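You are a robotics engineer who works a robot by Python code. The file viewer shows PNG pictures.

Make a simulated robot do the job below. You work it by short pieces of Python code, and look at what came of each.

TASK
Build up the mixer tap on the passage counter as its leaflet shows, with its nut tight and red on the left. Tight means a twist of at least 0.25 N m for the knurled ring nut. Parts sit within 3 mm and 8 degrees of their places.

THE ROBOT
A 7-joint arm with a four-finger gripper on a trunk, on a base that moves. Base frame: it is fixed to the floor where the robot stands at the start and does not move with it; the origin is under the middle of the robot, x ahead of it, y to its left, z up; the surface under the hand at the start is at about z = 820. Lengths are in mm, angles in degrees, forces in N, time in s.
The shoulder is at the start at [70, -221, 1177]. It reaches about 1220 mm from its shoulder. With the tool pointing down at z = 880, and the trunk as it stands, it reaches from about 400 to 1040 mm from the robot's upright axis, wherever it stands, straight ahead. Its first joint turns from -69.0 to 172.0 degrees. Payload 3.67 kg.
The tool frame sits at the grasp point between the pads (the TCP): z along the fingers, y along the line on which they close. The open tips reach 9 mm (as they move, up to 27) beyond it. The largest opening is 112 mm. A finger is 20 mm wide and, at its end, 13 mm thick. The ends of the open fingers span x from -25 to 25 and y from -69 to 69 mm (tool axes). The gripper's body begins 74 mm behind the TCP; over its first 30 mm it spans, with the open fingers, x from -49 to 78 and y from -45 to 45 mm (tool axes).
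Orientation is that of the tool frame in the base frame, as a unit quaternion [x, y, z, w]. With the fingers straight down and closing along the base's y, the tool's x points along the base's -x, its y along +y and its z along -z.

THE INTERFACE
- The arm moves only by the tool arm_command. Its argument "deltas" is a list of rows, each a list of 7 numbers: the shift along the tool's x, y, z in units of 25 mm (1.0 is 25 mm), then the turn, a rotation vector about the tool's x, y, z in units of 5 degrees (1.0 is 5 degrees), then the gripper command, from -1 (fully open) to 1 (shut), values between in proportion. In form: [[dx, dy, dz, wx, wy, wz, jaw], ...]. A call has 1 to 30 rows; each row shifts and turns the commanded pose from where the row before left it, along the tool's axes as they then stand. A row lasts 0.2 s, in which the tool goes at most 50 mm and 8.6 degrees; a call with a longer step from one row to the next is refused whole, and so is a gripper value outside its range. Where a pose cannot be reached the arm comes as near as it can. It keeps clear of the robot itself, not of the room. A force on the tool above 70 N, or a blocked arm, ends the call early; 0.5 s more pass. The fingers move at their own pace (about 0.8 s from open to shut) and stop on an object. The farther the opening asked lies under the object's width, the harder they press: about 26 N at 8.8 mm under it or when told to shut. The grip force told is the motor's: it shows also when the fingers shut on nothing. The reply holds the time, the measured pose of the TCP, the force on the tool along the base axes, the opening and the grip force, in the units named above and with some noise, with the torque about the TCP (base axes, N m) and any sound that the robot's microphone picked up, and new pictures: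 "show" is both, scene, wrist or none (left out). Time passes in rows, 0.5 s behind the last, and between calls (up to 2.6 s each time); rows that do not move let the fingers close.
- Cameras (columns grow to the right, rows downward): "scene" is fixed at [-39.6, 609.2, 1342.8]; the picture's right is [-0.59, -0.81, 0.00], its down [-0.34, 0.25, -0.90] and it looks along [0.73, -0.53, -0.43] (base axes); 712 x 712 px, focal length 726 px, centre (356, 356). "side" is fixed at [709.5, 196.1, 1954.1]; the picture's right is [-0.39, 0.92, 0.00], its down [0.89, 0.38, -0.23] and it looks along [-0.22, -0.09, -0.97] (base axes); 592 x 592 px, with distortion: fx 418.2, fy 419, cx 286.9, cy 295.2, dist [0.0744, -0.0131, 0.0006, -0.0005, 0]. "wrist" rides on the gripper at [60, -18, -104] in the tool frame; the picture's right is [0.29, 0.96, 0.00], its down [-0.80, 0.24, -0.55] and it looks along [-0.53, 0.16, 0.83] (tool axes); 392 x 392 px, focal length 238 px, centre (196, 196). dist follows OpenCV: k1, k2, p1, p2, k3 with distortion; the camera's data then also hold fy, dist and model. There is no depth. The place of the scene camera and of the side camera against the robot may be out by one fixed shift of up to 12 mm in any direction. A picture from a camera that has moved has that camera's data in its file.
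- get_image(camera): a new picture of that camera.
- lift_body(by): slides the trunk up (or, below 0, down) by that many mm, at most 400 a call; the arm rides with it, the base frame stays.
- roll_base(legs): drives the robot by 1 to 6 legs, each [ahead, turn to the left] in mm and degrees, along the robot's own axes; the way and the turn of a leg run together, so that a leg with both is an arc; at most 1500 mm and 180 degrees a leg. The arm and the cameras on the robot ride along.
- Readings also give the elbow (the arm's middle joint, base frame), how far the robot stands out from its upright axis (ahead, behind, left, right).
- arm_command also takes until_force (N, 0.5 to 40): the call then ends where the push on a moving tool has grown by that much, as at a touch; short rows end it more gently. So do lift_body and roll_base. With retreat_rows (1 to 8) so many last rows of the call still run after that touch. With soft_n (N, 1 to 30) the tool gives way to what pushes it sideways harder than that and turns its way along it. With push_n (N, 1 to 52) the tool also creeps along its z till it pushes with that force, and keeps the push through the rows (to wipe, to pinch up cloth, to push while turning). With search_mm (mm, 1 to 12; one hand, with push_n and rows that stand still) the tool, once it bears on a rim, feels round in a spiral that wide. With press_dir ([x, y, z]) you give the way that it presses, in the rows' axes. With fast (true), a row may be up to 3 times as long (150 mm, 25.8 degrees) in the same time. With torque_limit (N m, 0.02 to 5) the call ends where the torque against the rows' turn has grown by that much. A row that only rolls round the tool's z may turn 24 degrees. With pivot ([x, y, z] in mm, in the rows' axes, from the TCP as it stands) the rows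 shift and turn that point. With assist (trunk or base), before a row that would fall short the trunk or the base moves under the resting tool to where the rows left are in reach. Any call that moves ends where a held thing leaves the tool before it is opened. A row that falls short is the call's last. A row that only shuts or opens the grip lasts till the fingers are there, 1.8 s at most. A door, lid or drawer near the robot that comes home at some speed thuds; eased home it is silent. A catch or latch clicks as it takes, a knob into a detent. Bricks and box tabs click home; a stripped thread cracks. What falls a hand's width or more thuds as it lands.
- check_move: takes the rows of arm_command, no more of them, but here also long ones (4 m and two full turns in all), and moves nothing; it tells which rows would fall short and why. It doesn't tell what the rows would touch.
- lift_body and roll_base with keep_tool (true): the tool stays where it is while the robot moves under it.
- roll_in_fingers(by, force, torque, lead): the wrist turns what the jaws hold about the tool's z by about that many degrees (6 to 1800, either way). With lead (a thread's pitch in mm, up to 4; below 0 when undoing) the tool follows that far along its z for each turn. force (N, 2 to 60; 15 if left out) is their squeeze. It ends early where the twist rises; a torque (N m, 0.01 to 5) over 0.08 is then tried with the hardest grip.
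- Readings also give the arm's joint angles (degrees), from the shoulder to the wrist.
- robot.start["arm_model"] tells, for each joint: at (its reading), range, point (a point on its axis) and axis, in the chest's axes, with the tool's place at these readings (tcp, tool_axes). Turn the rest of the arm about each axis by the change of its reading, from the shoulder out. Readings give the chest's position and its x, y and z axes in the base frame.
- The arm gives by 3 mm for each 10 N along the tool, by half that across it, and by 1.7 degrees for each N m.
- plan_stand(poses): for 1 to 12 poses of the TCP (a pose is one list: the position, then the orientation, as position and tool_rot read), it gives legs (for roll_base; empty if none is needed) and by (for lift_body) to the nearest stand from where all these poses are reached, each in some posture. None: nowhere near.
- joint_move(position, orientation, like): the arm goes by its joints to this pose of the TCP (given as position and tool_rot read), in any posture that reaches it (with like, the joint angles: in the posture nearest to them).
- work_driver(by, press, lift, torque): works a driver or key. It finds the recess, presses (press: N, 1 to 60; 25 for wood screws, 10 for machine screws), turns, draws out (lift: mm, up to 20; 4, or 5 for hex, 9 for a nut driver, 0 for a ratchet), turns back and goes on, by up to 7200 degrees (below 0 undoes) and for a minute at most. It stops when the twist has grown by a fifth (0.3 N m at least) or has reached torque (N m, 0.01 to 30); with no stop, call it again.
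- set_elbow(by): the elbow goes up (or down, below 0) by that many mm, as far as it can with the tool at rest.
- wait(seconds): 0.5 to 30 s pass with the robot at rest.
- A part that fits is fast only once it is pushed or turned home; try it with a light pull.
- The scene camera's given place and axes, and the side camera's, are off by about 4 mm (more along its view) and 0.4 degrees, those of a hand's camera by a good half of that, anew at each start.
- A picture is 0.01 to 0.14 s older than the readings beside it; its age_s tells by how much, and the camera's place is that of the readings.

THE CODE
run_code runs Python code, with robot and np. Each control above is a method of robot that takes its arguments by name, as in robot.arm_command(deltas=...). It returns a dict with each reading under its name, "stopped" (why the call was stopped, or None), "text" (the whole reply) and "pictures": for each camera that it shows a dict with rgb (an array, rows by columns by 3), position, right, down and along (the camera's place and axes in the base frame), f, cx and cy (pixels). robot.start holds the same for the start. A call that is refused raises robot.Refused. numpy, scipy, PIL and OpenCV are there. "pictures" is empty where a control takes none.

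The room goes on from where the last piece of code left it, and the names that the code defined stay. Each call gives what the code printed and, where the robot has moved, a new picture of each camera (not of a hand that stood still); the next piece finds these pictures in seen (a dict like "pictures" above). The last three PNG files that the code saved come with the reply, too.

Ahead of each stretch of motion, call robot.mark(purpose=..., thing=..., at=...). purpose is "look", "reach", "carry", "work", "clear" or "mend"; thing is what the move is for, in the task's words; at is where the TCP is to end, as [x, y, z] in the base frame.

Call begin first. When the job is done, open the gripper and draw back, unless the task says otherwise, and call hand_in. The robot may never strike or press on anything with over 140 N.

Request:
begin()

```text
The code runs in /workdir/runs/start0.
time: 0.0
position: [663.2, -313.8, 1176.5]
tool_rot: [0.001, 1.0, 0.0, 0.0]
contact_force: [0.2, -0.4, 0.3]
torque: [0.01, -0.04, 0.02]
finger_gap: 111.9
grip_force: 0.0
joint angles: [162.4, 5.0, -6.6, 109.1, -3.5, -52.9, -5.7]
elbow: [258.4, -271.5, 1660.9]
trunk travel left (down, up): [-625.0, 215.0]
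robot x, y, heading: [-0.9, -1.7, -0.1]
stands out: [721.0, 280.0, 300.0, 392.0]
chest position: [-0.2, -0.7, 1176.9]
chest axes: [[1.0, 0.0, -0.0001], [0.0, 1.0, 0.0003], [0.0001, -0.0003, 1.0]]
at 0 s; pictures: scene, wrist, side
```

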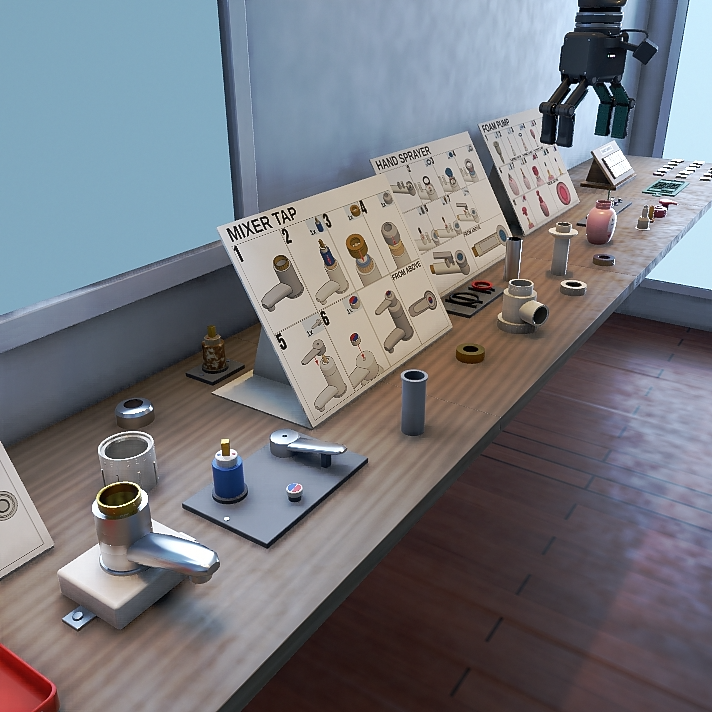

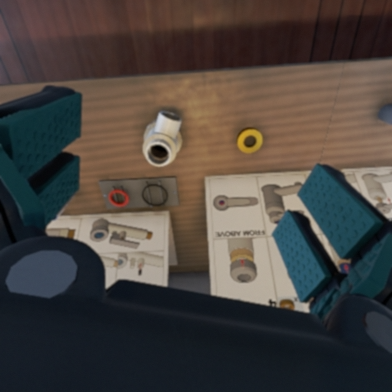

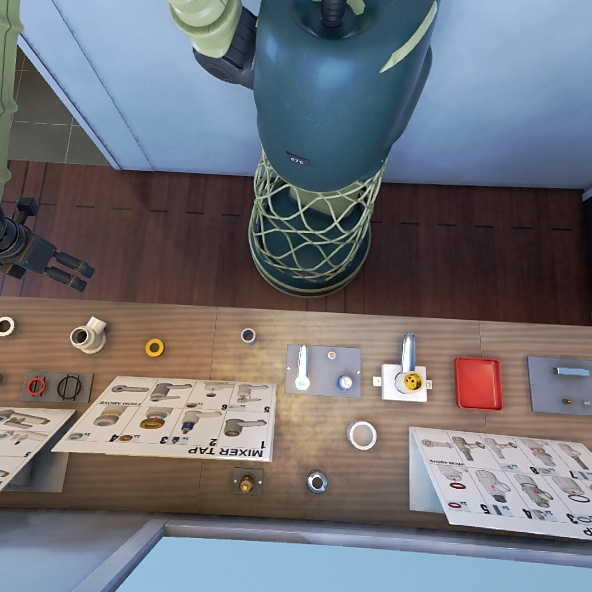

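```python
from PIL import Image
import cv2
print(robot.start.keys())
P=robot.start['pictures']
for k,v in P.items():
    print(k,{a:b for a,b in v.items() if a!='rgb'}, v['rgb'].shape)
print(robot.start['arm_model'])
def crop(img,box,s,name):
    im=Image.fromarray(img).crop(box); im=im.resize((int(im.width*s),int(im.height*s)),Image.LANCZOS); im.save(name)
crop(P['scene']['rgb'],(205,160,465,440),4,'a.png')
im=Image.fromarray(P['side']['rgb']).crop((40,365,290,475)).rotate(180).resize((1250,550),Image.LANCZOS); im.save('b.png')
crop(P['scene']['rgb'],(40,380,380,650),3.5,'c.png')
```

```text
dict_keys(['stopped', 'text', 'time', 'position', 'tool_rot', 'contact_force', 'torque', 'finger_gap', 'grip_force', 'joint angles', 'elbow', 'trunk travel left (down, up)', 'robot x, y, heading', 'stands out', 'chest position', 'chest axes', 'pictures', 'arm_model'])
scene {'position': array([ -39.6,  609.2, 1342.8]), 'right': array([-0.5908, -0.8068,  0.    ]), 'down': array([-0.3439,  0.2519, -0.9046]), 'along': array([ 0.7298, -0.5344, -0.4263]), 'f': 726.5, 'cx': 356.0, 'cy': 356.0, 'age_s': 0.044} (712, 712, 3)
wrist {'position': array([ 602.8, -332.3, 1281.5]), 'right': array([-0.288 ,  0.9576,  0.0012]), 'down': array([0.7973, 0.2391, 0.5543]), 'along': array([ 0.5305,  0.1606, -0.8323]), 'f': 238.4, 'cx': 196.0, 'cy': 196.0, 'age_s': 0.042} (392, 392, 3)
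side {'position': array([ 709.5,  196.1, 1954.1]), 'right': array([-0.394 ,  0.9191,  0.    ]), 'down': array([ 0.8934,  0.383 , -0.2349]), 'along': array([-0.2159, -0.0926, -0.972 ]), 'f': 418.2, 'cx': 286.9, 'cy': 295.2, 'fy': 419.0, 'dist': array([ 0.0744, -0.0131,  0.0006, -0.0005,  0.    ]), 'model': 'radial', 'age_s': 0.031} (592, 592, 3)
{'at': [162.41, 5.04, -6.55, 109.13, -3.5, -52.85, -5.66], 'range': [[-66.0, 170.0], [-23.0, 147.0], [-147.0, 147.0], [2.0, 144.0], [-164.0, 164.0], [-115.0, 115.0], [-172.0, 172.0]], 'point': [[69.8, -135.8, 0.1], [69.8, -221.1, 0.2], [116.8, -234.7, 148.3], [260.8, -270.7, 482.7], [404.4, -287.2, 419.0], [663.3, -312.9, 222.0], [663.3, -313.0, 167.0]], 'axis': [[0.0, -1.0, 0.0003], [0.9533, -0.0001, -0.3021], [0.3009, -0.0875, 0.9496], [0.1351, 0.9897, 0.0483], [0.7933, -0.0788, -0.6037], [-0.0986, -0.9951, 0.0003], [0.0001, -0.0004, -1.0]], 'slides': [False, False, False, False, False, False, False], 'tcp': [663.3, -313.0, 0.5], 'tool_axes': [[-1.0, 0.0, -0.0001], [0.0, 1.0, -0.0004], [0.0001, -0.0004, -1.0]]}
at 0 s; pictures: a.png, b.png, c.png
```

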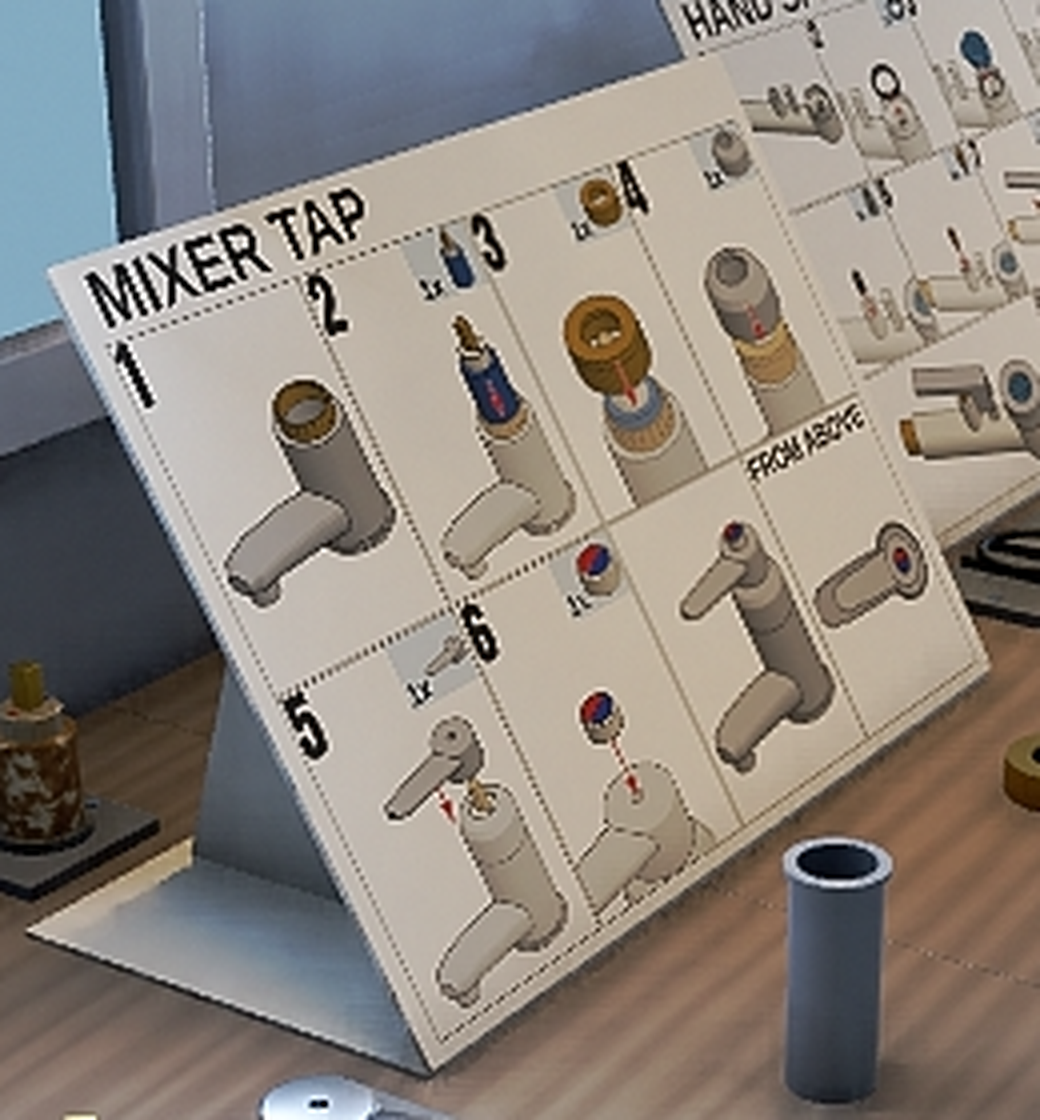

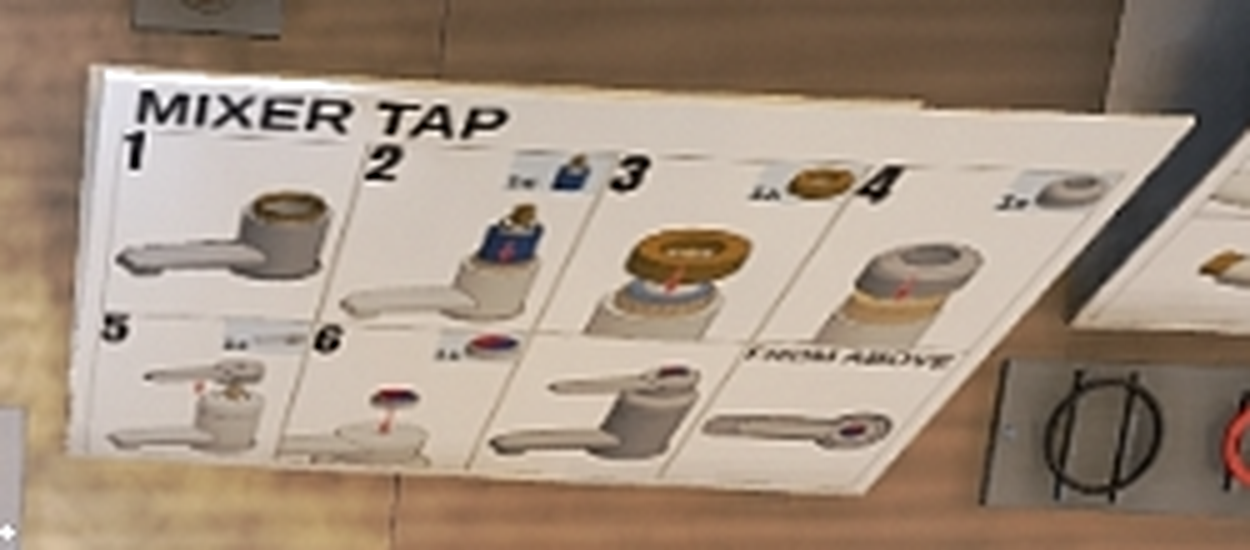

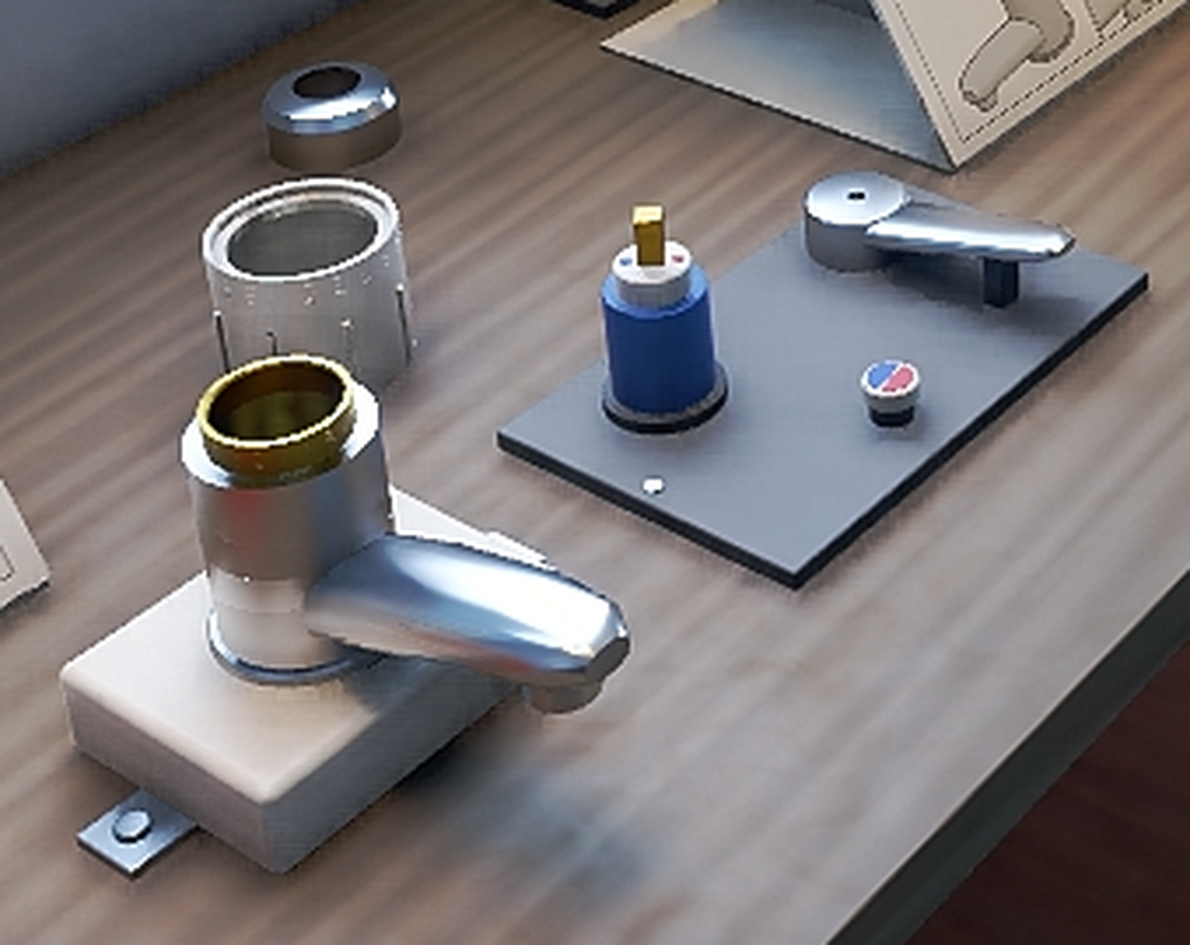

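```python
def avg(cam,n=8):
    ims=[];
    for i in range(n):
        r=robot.get_image(camera=cam); p=r['pictures'][cam]; ims.append(p['rgb'].astype(float))
    p=dict(p); p['rgb']=np.clip(np.mean(ims,0),0,255).astype(np.uint8); p['ims']=ims
    return p
S0=avg('scene'); T0=avg('side'); W0=avg('wrist',4)
print(np.std(S0['ims'],0).mean(), np.std(T0['ims'],0).mean())
src=np.float32([[205+48/4,160+270/4],[205+722/4,160+55/4],[205+990/4,160+668/4],[205+430/4,160+1073/4]])
dst=np.float32([[0,0],[1400,0],[1400,1000],[0,1000]])
H=cv2.getPerspectiveTransform(src,dst)
Image.fromarray(cv2.warpPerspective(S0['rgb'],H,(1400,1000),flags=cv2.INTER_CUBIC)).save('a.png')
crop(T0['rgb'],(275,320,445,420),8,'b.png')
crop(W0['rgb'],(190,110,392,320),5,'c.png')
```

```text
0.6914421595679118 0.734633009654055
at 0 s; pictures: a.png, b.png, c.png
```

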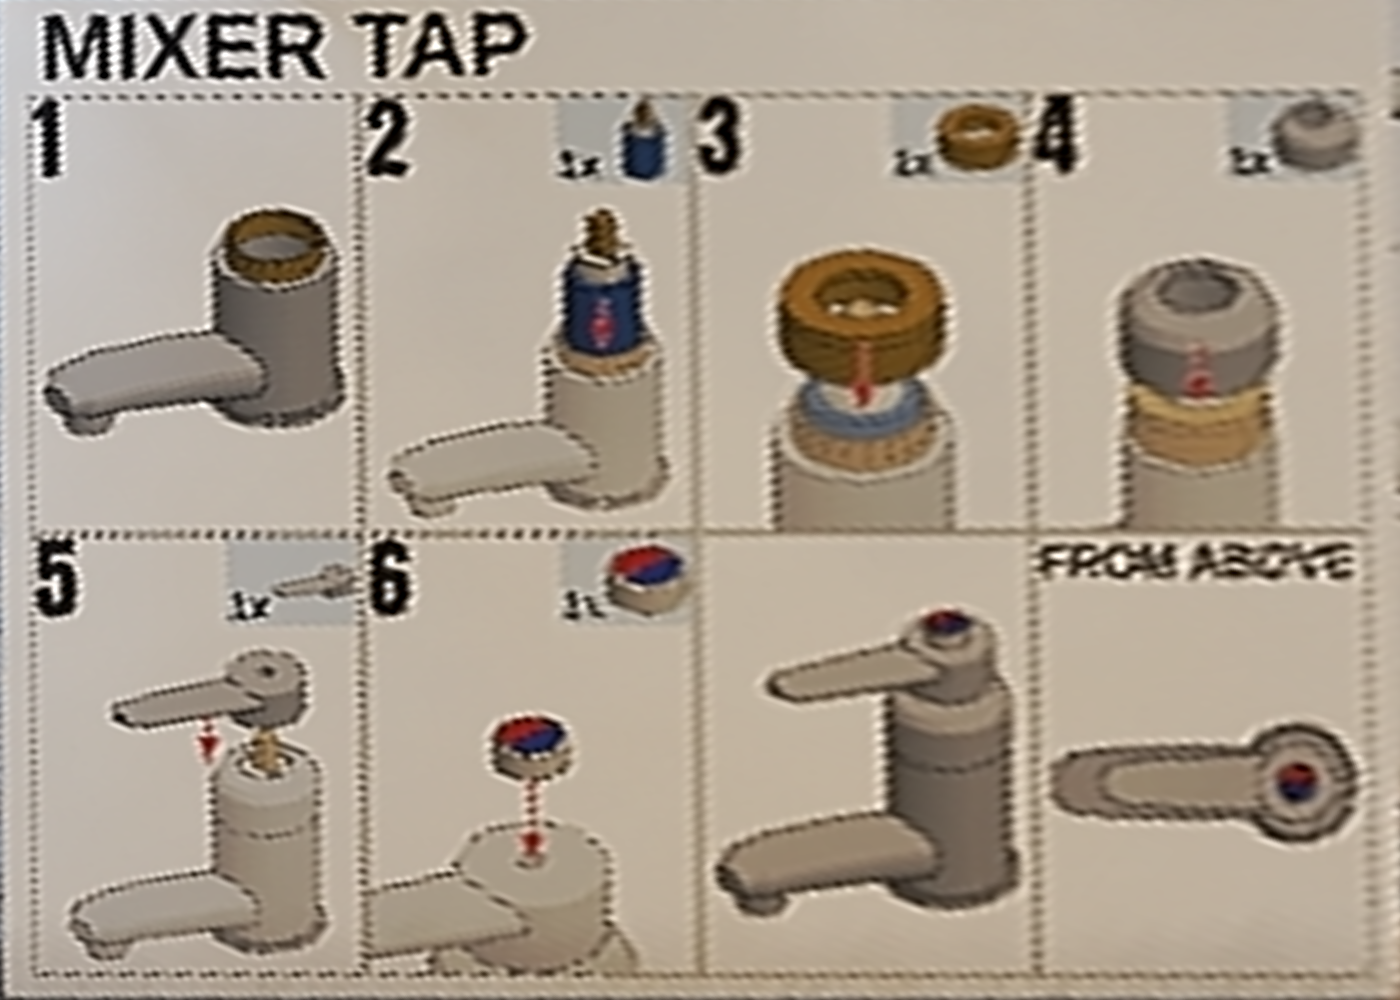

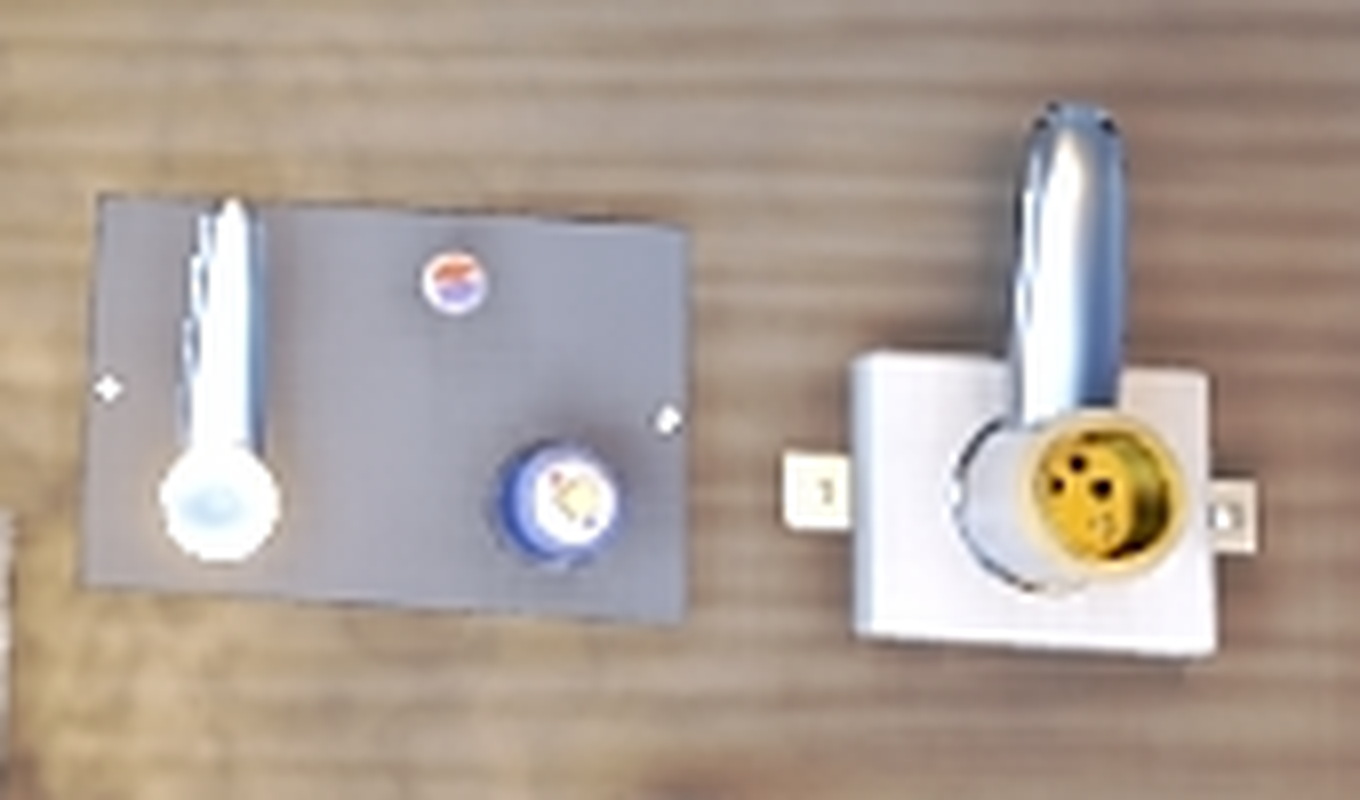

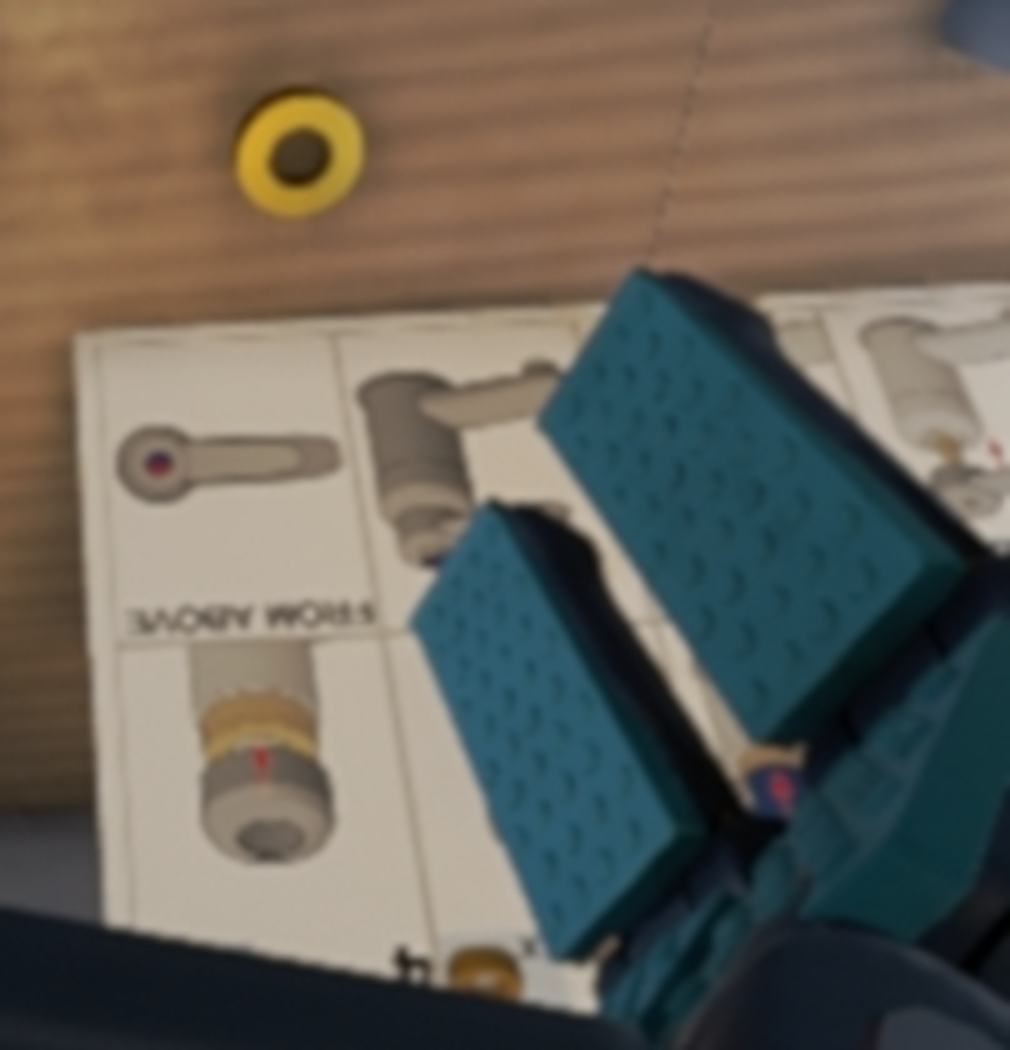

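```python
from scipy.spatial.transform import Rotation as Rot
from scipy.optimize import least_squares
from PIL import ImageDraw
def ray(p,u,v):
    x=(u-p['cx'])/p['f']; y=(v-p['cy'])/p.get('fy',p['f'])
    if 'dist' in p:
        K=np.array([[p['f'],0,p['cx']],[0,p['fy'],p['cy']],[0,0,1]])
        x,y=cv2.undistortPoints(np.array([[[u,v]]],float),K,np.array(p['dist']))[0,0]
    d=x*np.array(p['right'])+y*np.array(p['down'])+np.array(p['along'])
    return np.array(p['position'],float),d/np.linalg.norm(d)
def proj(p,X):
    X=np.atleast_2d(X)-np.array(p['position'])
    z=X@p['along']; x=X@p['right']/z; y=X@p['down']/z
    if 'dist' in p:
        k1,k2,p1,p2,k3=p['dist']; r2=x*x+y*y; q=1+k1*r2+k2*r2**2+k3*r2**3
        x,y=x*q+2*p1*x*y+p2*(r2+2*x*x), y*q+p1*(r2+2*y*y)+2*p2*x*y
    return np.stack([x*p['f']+p['cx'],y*p.get('fy',p['f'])+p['cy']],1)
def onz(p,u,v,z):
    o,d=ray(p,u,v); return o+d*(z-o[2])/d[2]
def tri(obs):
    A=np.zeros((3,3));b=np.zeros(3);rs=[]
    for p,u,v in obs:
        o,d=ray(p,u,v);M=np.eye(3)-np.outer(d,d);A+=M;b+=M@o;rs.append((o,M))
    X=np.linalg.solve(A,b); return X,[round(float(np.linalg.norm(M@(X-o))),2) for o,M in rs]
np.set_printoptions(precision=2,suppress=True)
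def sc(x,y): return (S0,40+x/3.5,380+y/3.5)
def sd(x,y): return (T0,275+x/8,320+y/8)
for n,o in dict(body=[sc(277,402),sd(1112,494)],stem=[sc(648,212),sd(580,497)],btn=[sc(891,377),sd(455,284)],lever=[sc(856,196),sd(219,501)],
  c1=[sc(497,433),sd(686,627)],c2=[sc(797,573),sd(691,228)],c3=[sc(1148,273),sd(100,194)],scr=[sc(653,485),sd(667,419)],dome=[sc(329,82),(T0,317.3,482.5)],
  nut=[(S0,471,350),(T0,154,347.5)],nutw=[(S0,471,350),(W0,250,141.3)]).items(): print(n,*tri(o))
crop(S0['rgb'],(195,425,315,515),10,'a.png')
crop(S0['rgb'],(440,330,500,375),14,'b.png')
crop(S0['rgb'],(80,385,180,530),8,'c.png')
```

```text
body [555.71 457.22 927.77] [3.1, 3.1]
stem [617.39 315.69 905.25] [3.07, 3.07]
btn [564.5  259.75 847.32] [4.01, 4.01]
lever [659.43 215.33 853.95] [3.84, 3.84]
c1 [635.18 369.41 830.75] [4.14, 4.14]
c2 [514.12 325.65 832.04] [4.33, 4.33]
c3 [581.53 140.53 832.63] [4.07, 4.07]
scr [576.46 341.1  833.3 ] [3.27, 3.27]
dome [860.93 337.95 852.01] [3.93, 3.93]
nut [ 727.06 -180.29  841.27] [5.2, 5.2]
nutw [ 729.6  -186.21  841.48] [3.05, 3.05]
at 0 s; pictures: a.png, b.png, c.png
```

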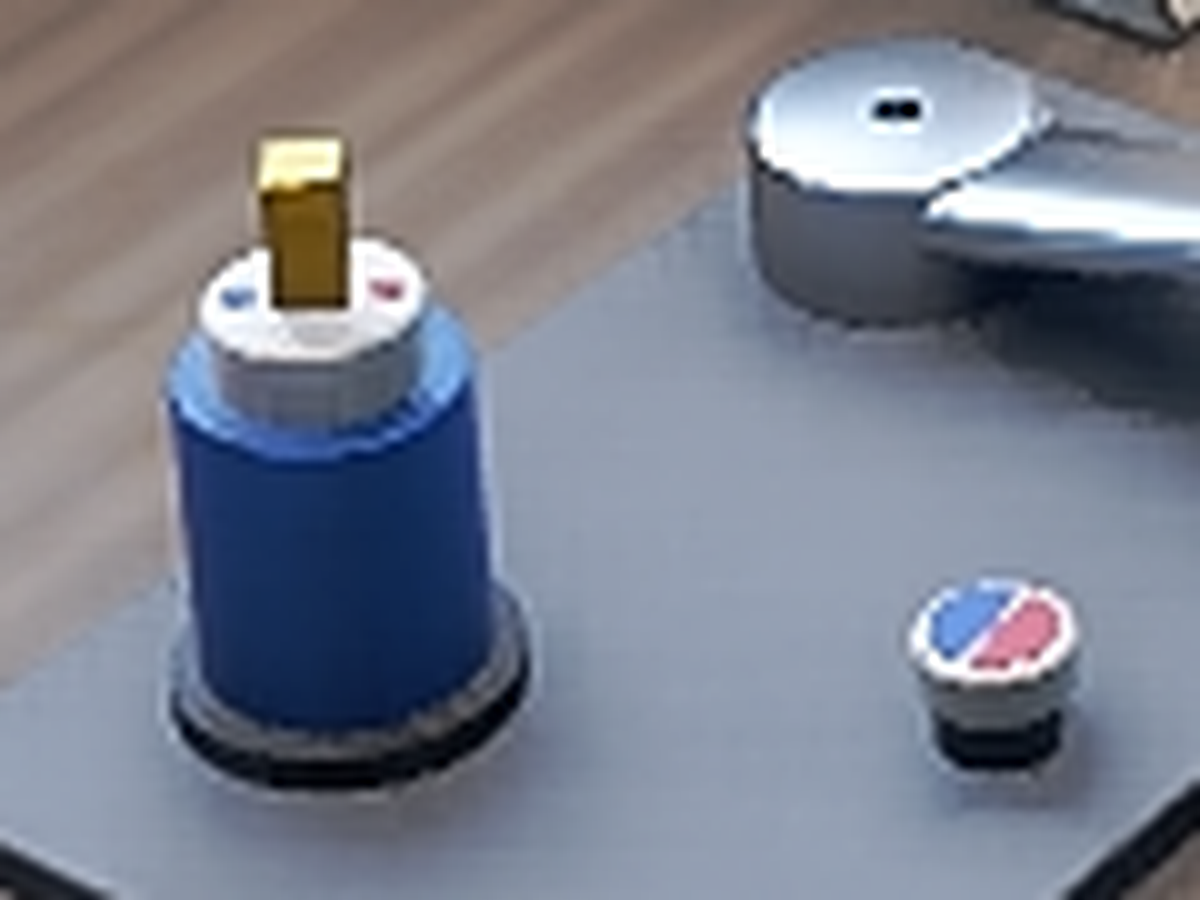

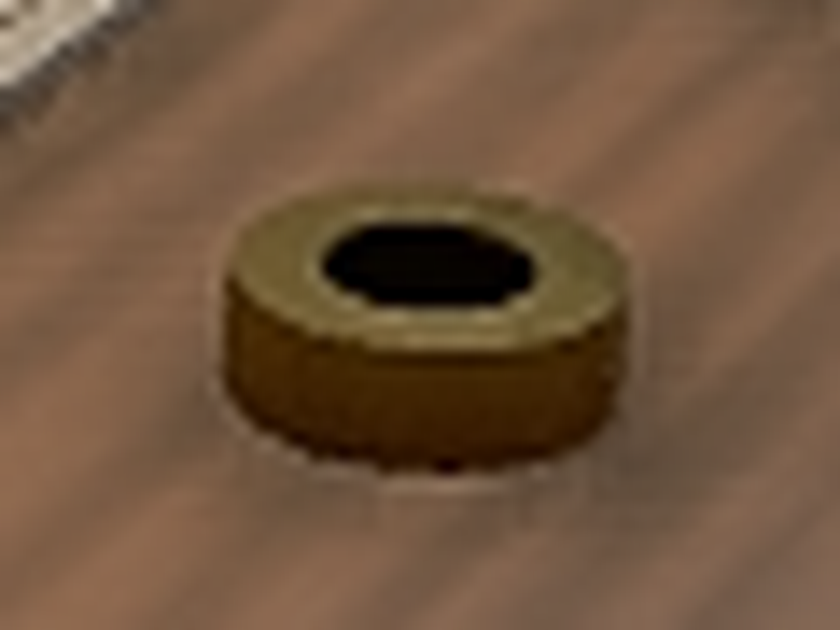

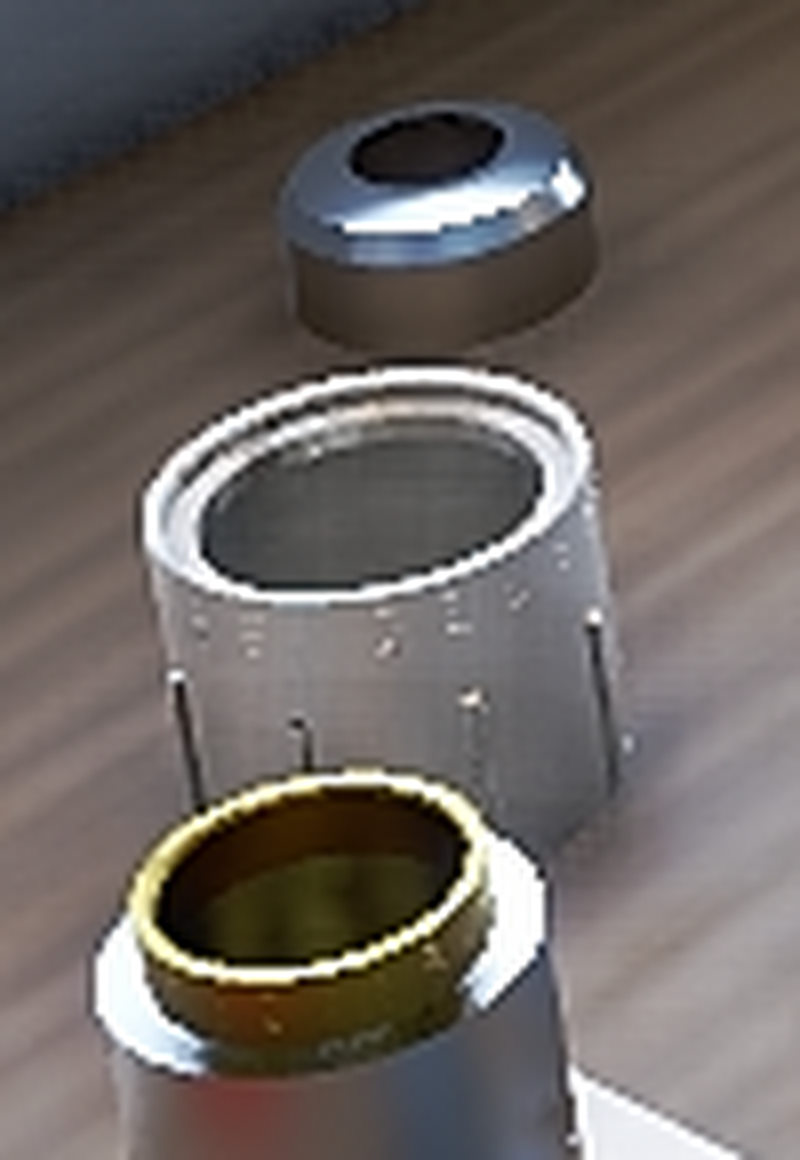

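```python
def Rpsi(psi):
    a=np.radians(psi); x=np.array([np.cos(a),np.sin(a),0]); z=np.array([0,0,-1.]); return Rot.from_matrix(np.stack([x,np.cross(z,x),z],1))
def rows_from(p0,R0,poses):
    rows=[];p=np.array(p0,float);R=R0
    for q,Q,j in poses:
        d=R.inv().apply(np.array(q,float)-p)/25; w=np.degrees((R.inv()*Q).as_rotvec())/5
        rows.append([*map(float,d),*map(float,w),float(j)]); p=np.array(q,float);R=Q
    return rows
p0=np.array(robot.start['position']);R0=Rot.from_quat(robot.start['tool_rot'])
keys=[([580,100,1100],260),([617,316,1000],328),([617,316,895],328),([617,316,1020],328),([556,457,1020],200),([556,457,950],200),([556,457,1040],200),([620,0,1040],200),([729,-184,848],200),([729,-184,1000],200),([556,457,1020],200),([861,338,950],200),([861,338,850],200),([861,338,1000],200),([659,215,1000],200),([659,215,860],200),([564,260,960],300),([564,260,860],300)]
r=robot.check_move(deltas=rows_from(p0,R0,[(p,Rpsi(a),0) for p,a in keys])); print(r['text'])
r=robot.plan_stand(poses=[[*p,*map(float,Rpsi(a).as_quat())] for p,a in [keys[i] for i in (2,4,5,8,12,15,17)]]); print(r['text'])
crop(S0['rgb'],(520,0,680,160),6,'a.png')
crop(W0['rgb'],(0,0,392,392),3,'b.png')
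crop(T0['rgb'],(390,362,430,402),25,'c.png')
```

```text
every row is in reach
legs: [[0.0, 45.0], [106.1, 0.0], [0.0, -30.0]]
by: 0.0
at 0 s; pictures: scene, wrist, side, a.png, b.png, c.png
```

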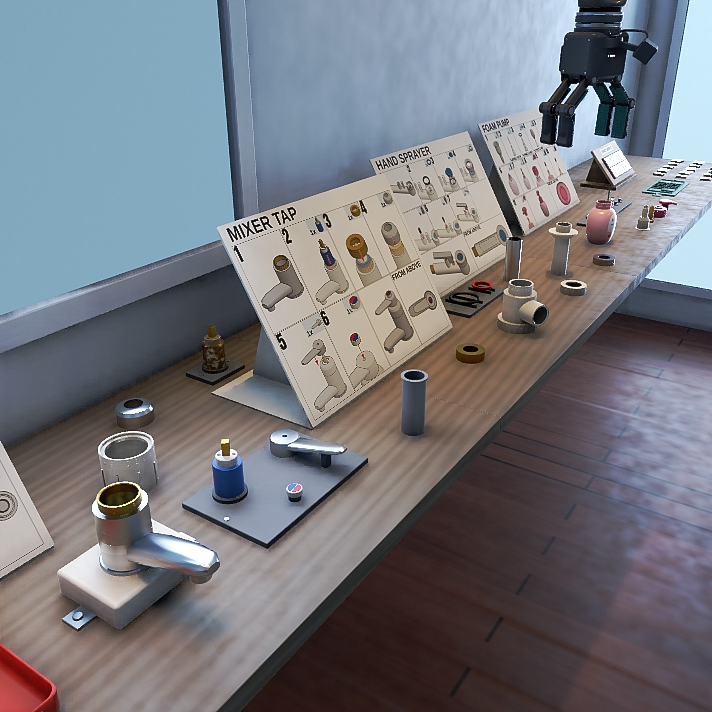

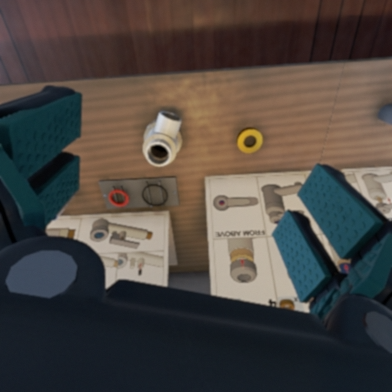

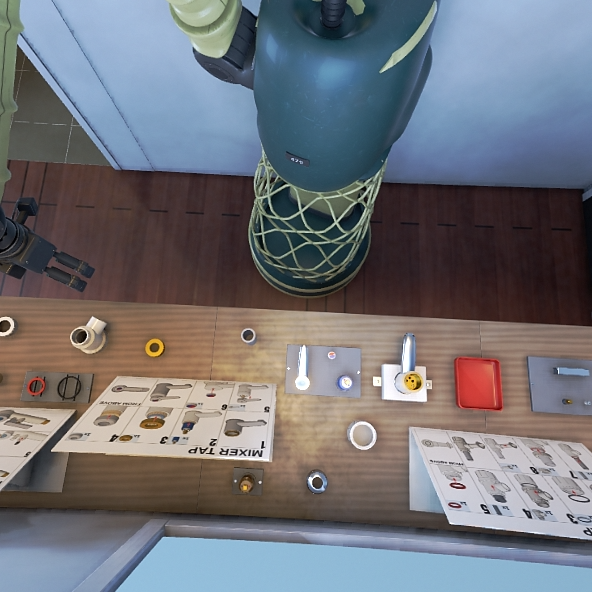

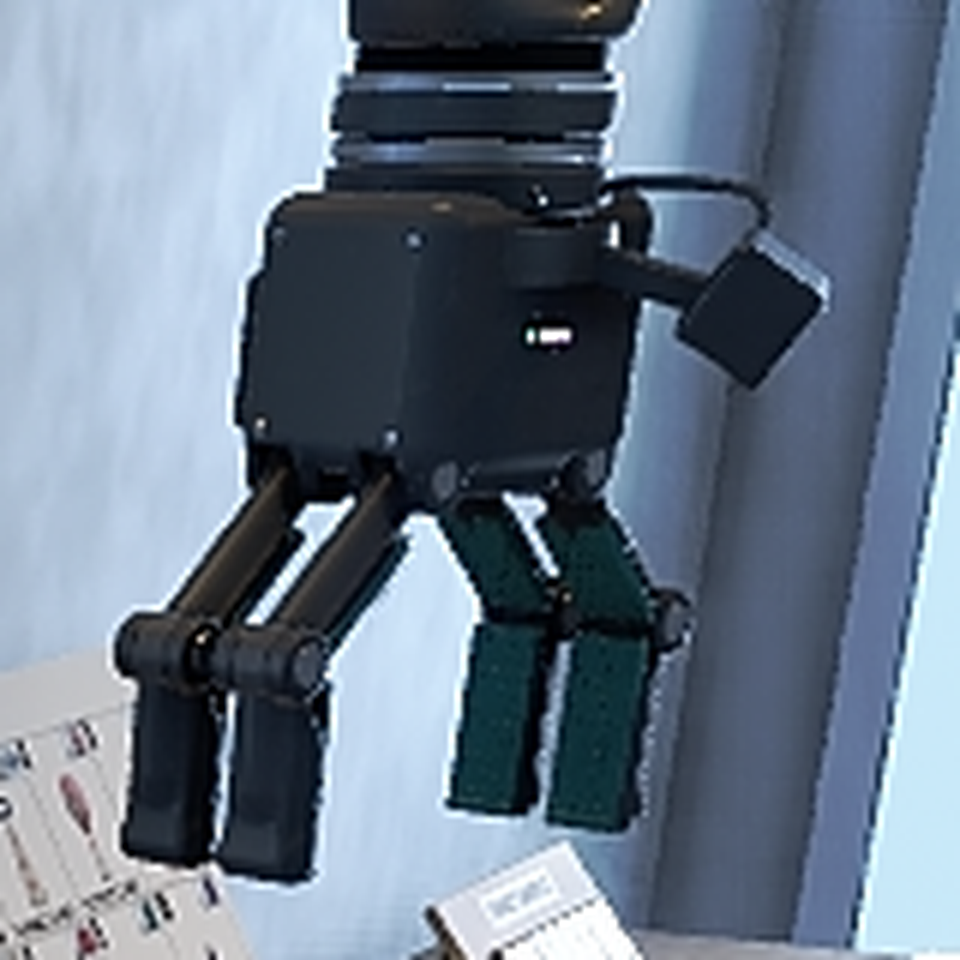

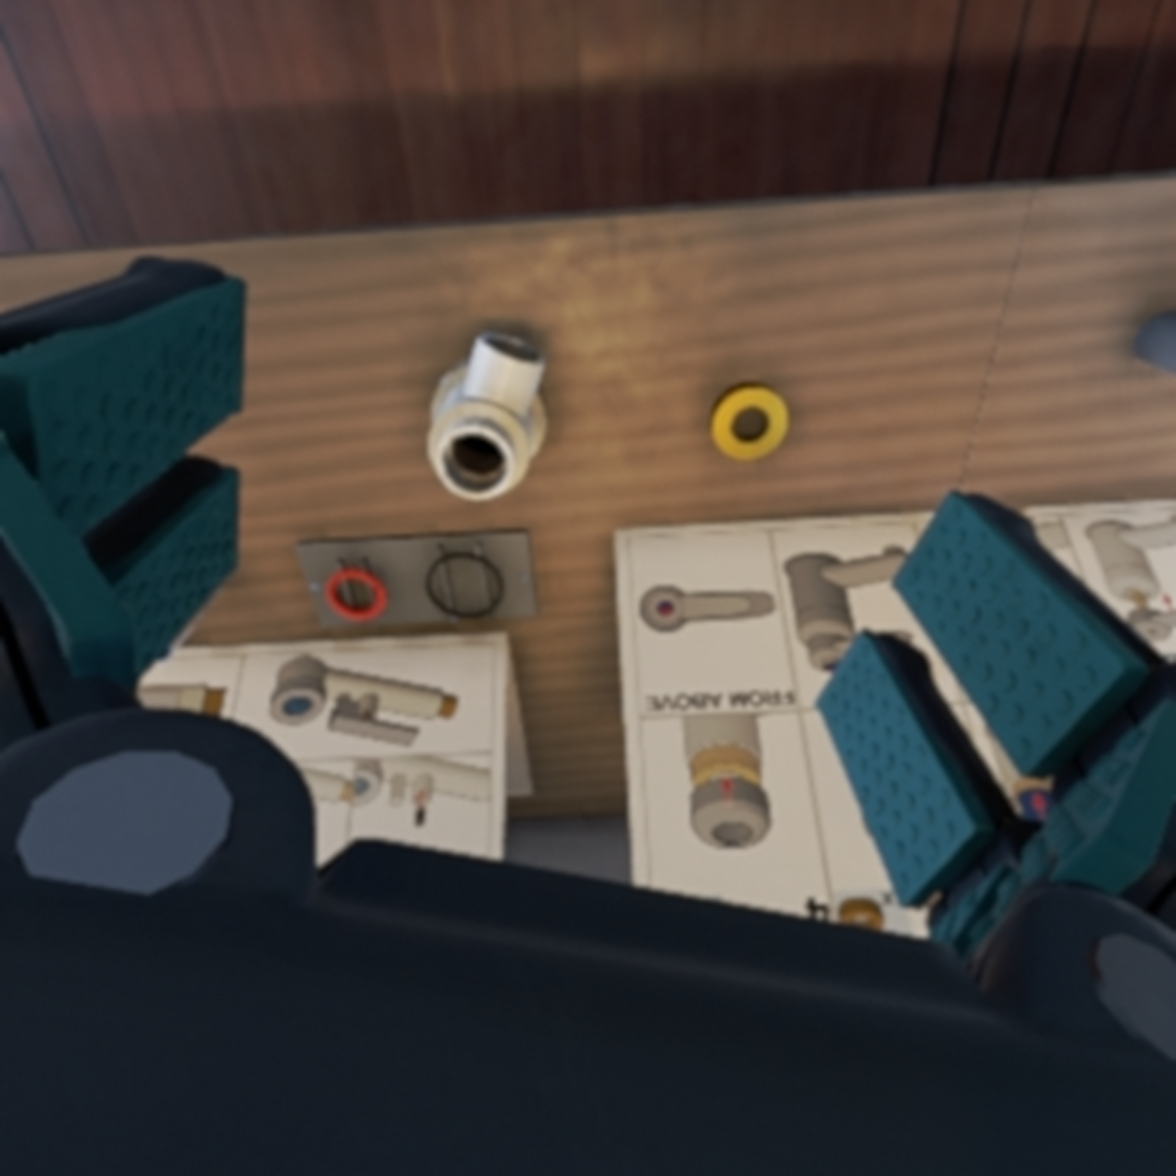

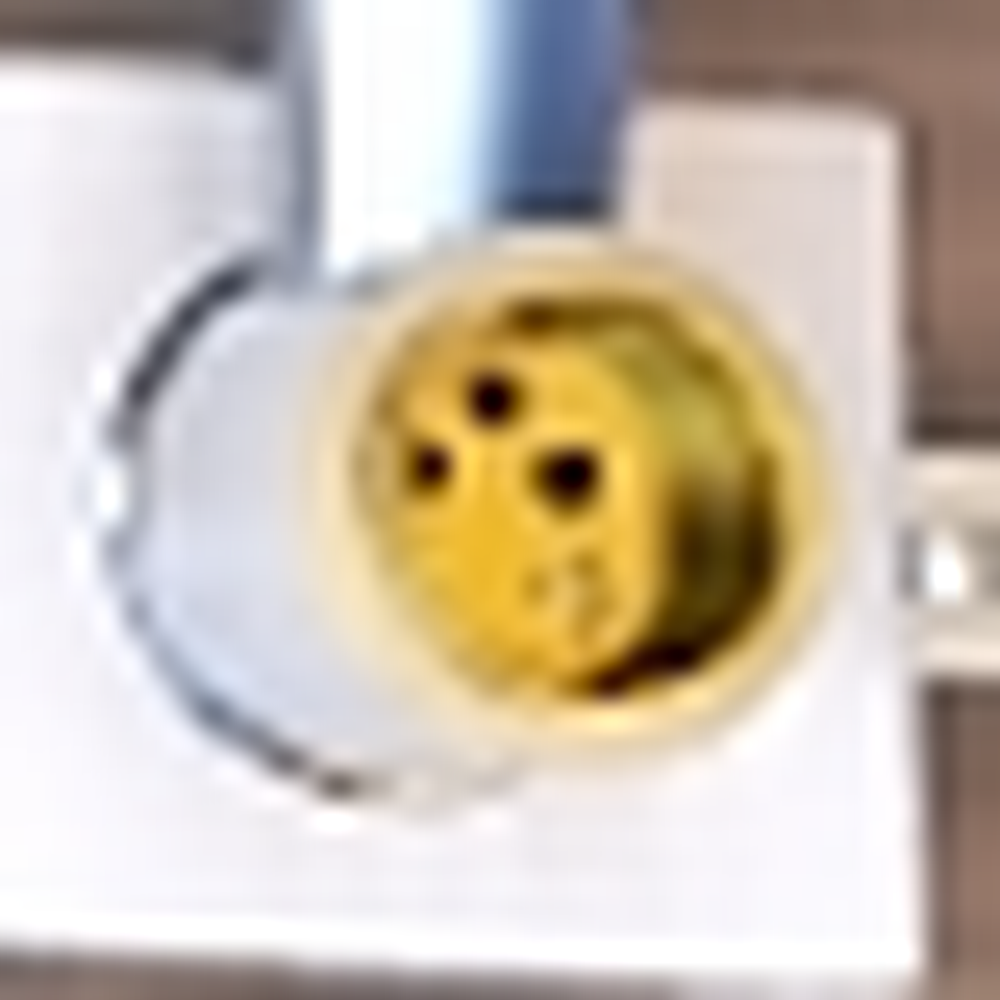

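```python
def toolcam(p,pos,R):
    return dict(position=R.inv().apply(np.array(p['position'])-pos),right=R.inv().apply(p['right']),down=R.inv().apply(p['down']),along=R.inv().apply(p['along']),f=p['f'],cx=p['cx'],cy=p['cy'])
r=robot.get_image(camera='wrist'); print(r.keys(), r['text'])
for i in range(4):
    r=robot.get_image(camera='wrist'); print(r['pictures']['wrist']['position'],r['pictures']['wrist']['along']*100)
WT=toolcam(W0,p0,R0); print(WT)
for u,v,y in [(243,279,-56),(243,408,-56),(238,471,-56),(238,566,-56),(953,492,56),(893,582,56),(865,632,56),(817,705,56),(1148,672,56),(1028,775,56),(992,828,56),(905,905,56)]:
    o,d=ray(WT,u/3,v/3); print(o+d*(y-o[1])/d[1])
print('leaflet',tri([(S0,217,227.5),(T0,290-92/5,475-66/5)]),tri([(S0,385.5,173.7),(T0,290-1195/5,475-117/5)]),tri([(S0,452.5,327),(T0,290-865/5,475-494/5)]),tri([(S0,312.5,428.2),(T0,290-70/5,475-452/5)]))
print('pipe',tri([(S0,414.5,375.5),(T0,248,336)]),'cup',tri([(S0,126.5,446),(T0,363,435)]))
```

```text
dict_keys(['stopped', 'text', 'taken', 'pictures']) taken
[ 602.8 -332.3 1281.5] [ 53.05  16.06 -83.23]
[ 602.8 -332.3 1281.5] [ 53.05  16.06 -83.23]
[ 602.8 -332.3 1281.5] [ 53.05  16.06 -83.23]
[ 602.8 -332.3 1281.5] [ 53.05  16.06 -83.23]
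{'position': array([  60.36,  -18.62, -105.  ]), 'right': array([ 0.29,  0.96, -0.  ]), 'down': array([-0.8 ,  0.24, -0.55]), 'along': array([-0.53,  0.16,  0.83]), 'f': 238.4, 'cx': 196.0, 'cy': 196.0}
[ 30.22 -56.    -5.78]
[ 11.69 -56.    -4.2 ]
[  1.85 -56.    -5.24]
[-16.7  -56.    -3.85]
[27.11 56.    4.45]
[ 7.81 56.    4.93]
[-3.32 56.    3.8 ]
[-23.12  56.     4.  ]
[ 28.84  56.   -44.12]
[  8.97  56.   -42.01]
[ -0.04  56.   -43.47]
[-20.97  56.   -41.85]
leaflet (array([ 827.61,  209.71, 1088.79]), [7.25, 7.25]) (array([ 969.85, -184.51, 1088.7 ]), [7.64, 7.64]) (array([ 829.76, -235.49,  833.46]), [5.23, 5.23]) (array([689.99, 153.95, 828.95]), [4.16, 4.16])
pipe (array([609.4 ,  44.26, 909.41]), [4.99, 4.99]) cup (array([716.57, 397.53, 878.2 ]), [3.16, 3.16])
at 0 s; pictures: none, as the robot has not moved
```

```python
from scipy.interpolate import CubicSpline
ST=dict(pos=p0.copy(),R=R0,gap=112.,psi=180.,last=robot.start)
LOG=[]
def psi_of(R):
    x=R.apply([1,0,0]); return np.degrees(np.arctan2(x[1],x[0]))%360
def upd(r,show=True):
    ST['pos']=np.array(r['position'],float); ST['R']=Rot.from_quat(r['tool_rot']); ST['last']=r
    a=psi_of(ST['R']); ST['psi']=a+360*round((ST['psi']-a)/360)
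    LOG.append(r)
    if show:
        print('pos',ST['pos'],'psi %.2f'%ST['psi'],'tilt',np.degrees(ST['R'].apply([0,0,1])[:2]),'F',r['contact_force'],'T',r['torque'],'gap',r['finger_gap'],'grip',r['grip_force'],'stop',r['stopped'],'t',r['time'])
        print('  joints',r['joint angles'])
        for l in r['text'].split('\n'):
            if l.split(':')[0] not in ('time','position','tool_rot','contact_force','torque','finger_gap','grip_force','joint angles','elbow','trunk travel left (down, up)','robot x, y, heading','stands out','chest position','chest axes'): print('  >',l)
    return r
def jaw(g): return float(np.clip(1-g/56.,-1,1))
def plan(wps,psi=None,gap=None,v=38,w=7.5,rad=45,turn=(0,1),gwin=(0,1),tail=0,Rend=None):
    # rounded polyline with a smooth speed profile
    pts=[ST['pos']]+[np.array(q,float) for q in wps]; path=[pts[0]]
    for i in range(1,len(pts)-1):
        a,b,c=pts[i-1:i+2]; la=np.linalg.norm(a-b); lc=np.linalg.norm(c-b)
        A=b+(a-b)/la*min(rad,la*.5); C=b+(c-b)/lc*min(rad,lc*.5)
        for t in np.linspace(0,1,15): path.append((1-t)**2*A+2*t*(1-t)*b+t*t*C)
    path.append(pts[-1]); path=np.array(path); s=np.r_[0,np.cumsum(np.linalg.norm(np.diff(path,axis=0),axis=1)+1e-9)]
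    ps0=ST['psi']; psi=ps0 if psi is None else psi; g0=ST['gap']; gap=g0 if gap is None else gap
    e0=(ST['R']*Rpsi(ps0).inv()).as_rotvec(); e1=np.zeros(3) if Rend is None else np.array(Rend)
    for n in range(2,200):
        t=(np.arange(n)+.5)/n; k=min(.5,3./n); vel=np.minimum(1,np.minimum(t,1-t)/k); u=np.cumsum(vel)/vel.sum()
        q=np.stack([np.interp(u*s[-1],s,path[:,i]) for i in range(3)],1)
        a=ps0+(psi-ps0)*np.clip((u-turn[0])/(turn[1]-turn[0]),0,1)
        if np.linalg.norm(np.diff(np.r_[[pts[0]],q],axis=0),axis=1).max()<=v and np.abs(np.diff(np.r_[ps0,a])).max()<=w: break
    g=g0+(gap-g0)*np.clip((u-gwin[0])/(gwin[1]-gwin[0]),0,1)
    # keep the steps of the opening at 4 mm or more
    gg=[];cur=g0
    for x in g:
        if abs(x-gap)<4: x=gap
        if abs(x-cur)>=4 or x==gap: cur=x
        gg.append(cur)
    poses=[(q[i],Rot.from_rotvec(e0*(1-u[i])+e1*u[i])*Rpsi(a[i]),jaw(gg[i])) for i in range(n)]
    poses+= [poses[-1]]*tail
    return rows_from(ST['pos'],ST['R'],poses),psi,gap
def go(wps,psi=None,gap=None,kw={},**k):
    rows,psi,gap=plan(wps,psi,gap,**k); assert len(rows)<=30,len(rows)
    r=robot.arm_command(deltas=rows,**kw); ST['psi']=psi; ST['gap']=gap; print(len(rows),'rows; aim',np.array(wps[-1],float),psi); return upd(r)
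V={}
def snap(name,n=3):
    V[name]=dict(pos=ST['pos'].copy(),R=ST['R'],gap=ST['last']['finger_gap'],**{c:avg(c,n) for c in ('wrist','scene','side')})
    for c in ('wrist','scene','side'): V[name][c].pop('ims')
    return V[name]
V['0']=dict(pos=p0,R=R0,gap=111.9,wrist=W0,scene=S0,side=T0)
robot.mark(purpose='reach',thing='blue cartridge of the mixer tap',at=[617,316,900])
go([[600,205,1035]],psi=285,gap=70)
v=snap('1'); crop(v['wrist']['rgb'],(0,0,392,392),3,'a.png'); print(toolcam(v['wrist'],v['pos'],v['R']))
```

```text
18 rows; aim [ 600.  205. 1035.] 285
pos [ 599.4  205.4 1035.6] psi 285.11 tilt [0.14 0.18] F [0.2, 0.2, -0.1] T [0.0, -0.01, 0.01] gap 70.1 grip 0.1 stop None t 4.1
  joints [143.9, -11.2, 42.2, 102.5, -23.1, -45.4, -47.6]
  > joints allow a turn about the tool's z of: [10.0, -150.0]
{'position': array([  60.34,  -18.35, -103.39]), 'right': array([ 0.29,  0.96, -0.  ]), 'down': array([-0.8 ,  0.24, -0.55]), 'along': array([-0.53,  0.16,  0.83]), 'f': 238.4, 'cx': 196.0, 'cy': 196.0}
at 4 s; pictures: scene, wrist, side, a.png
```

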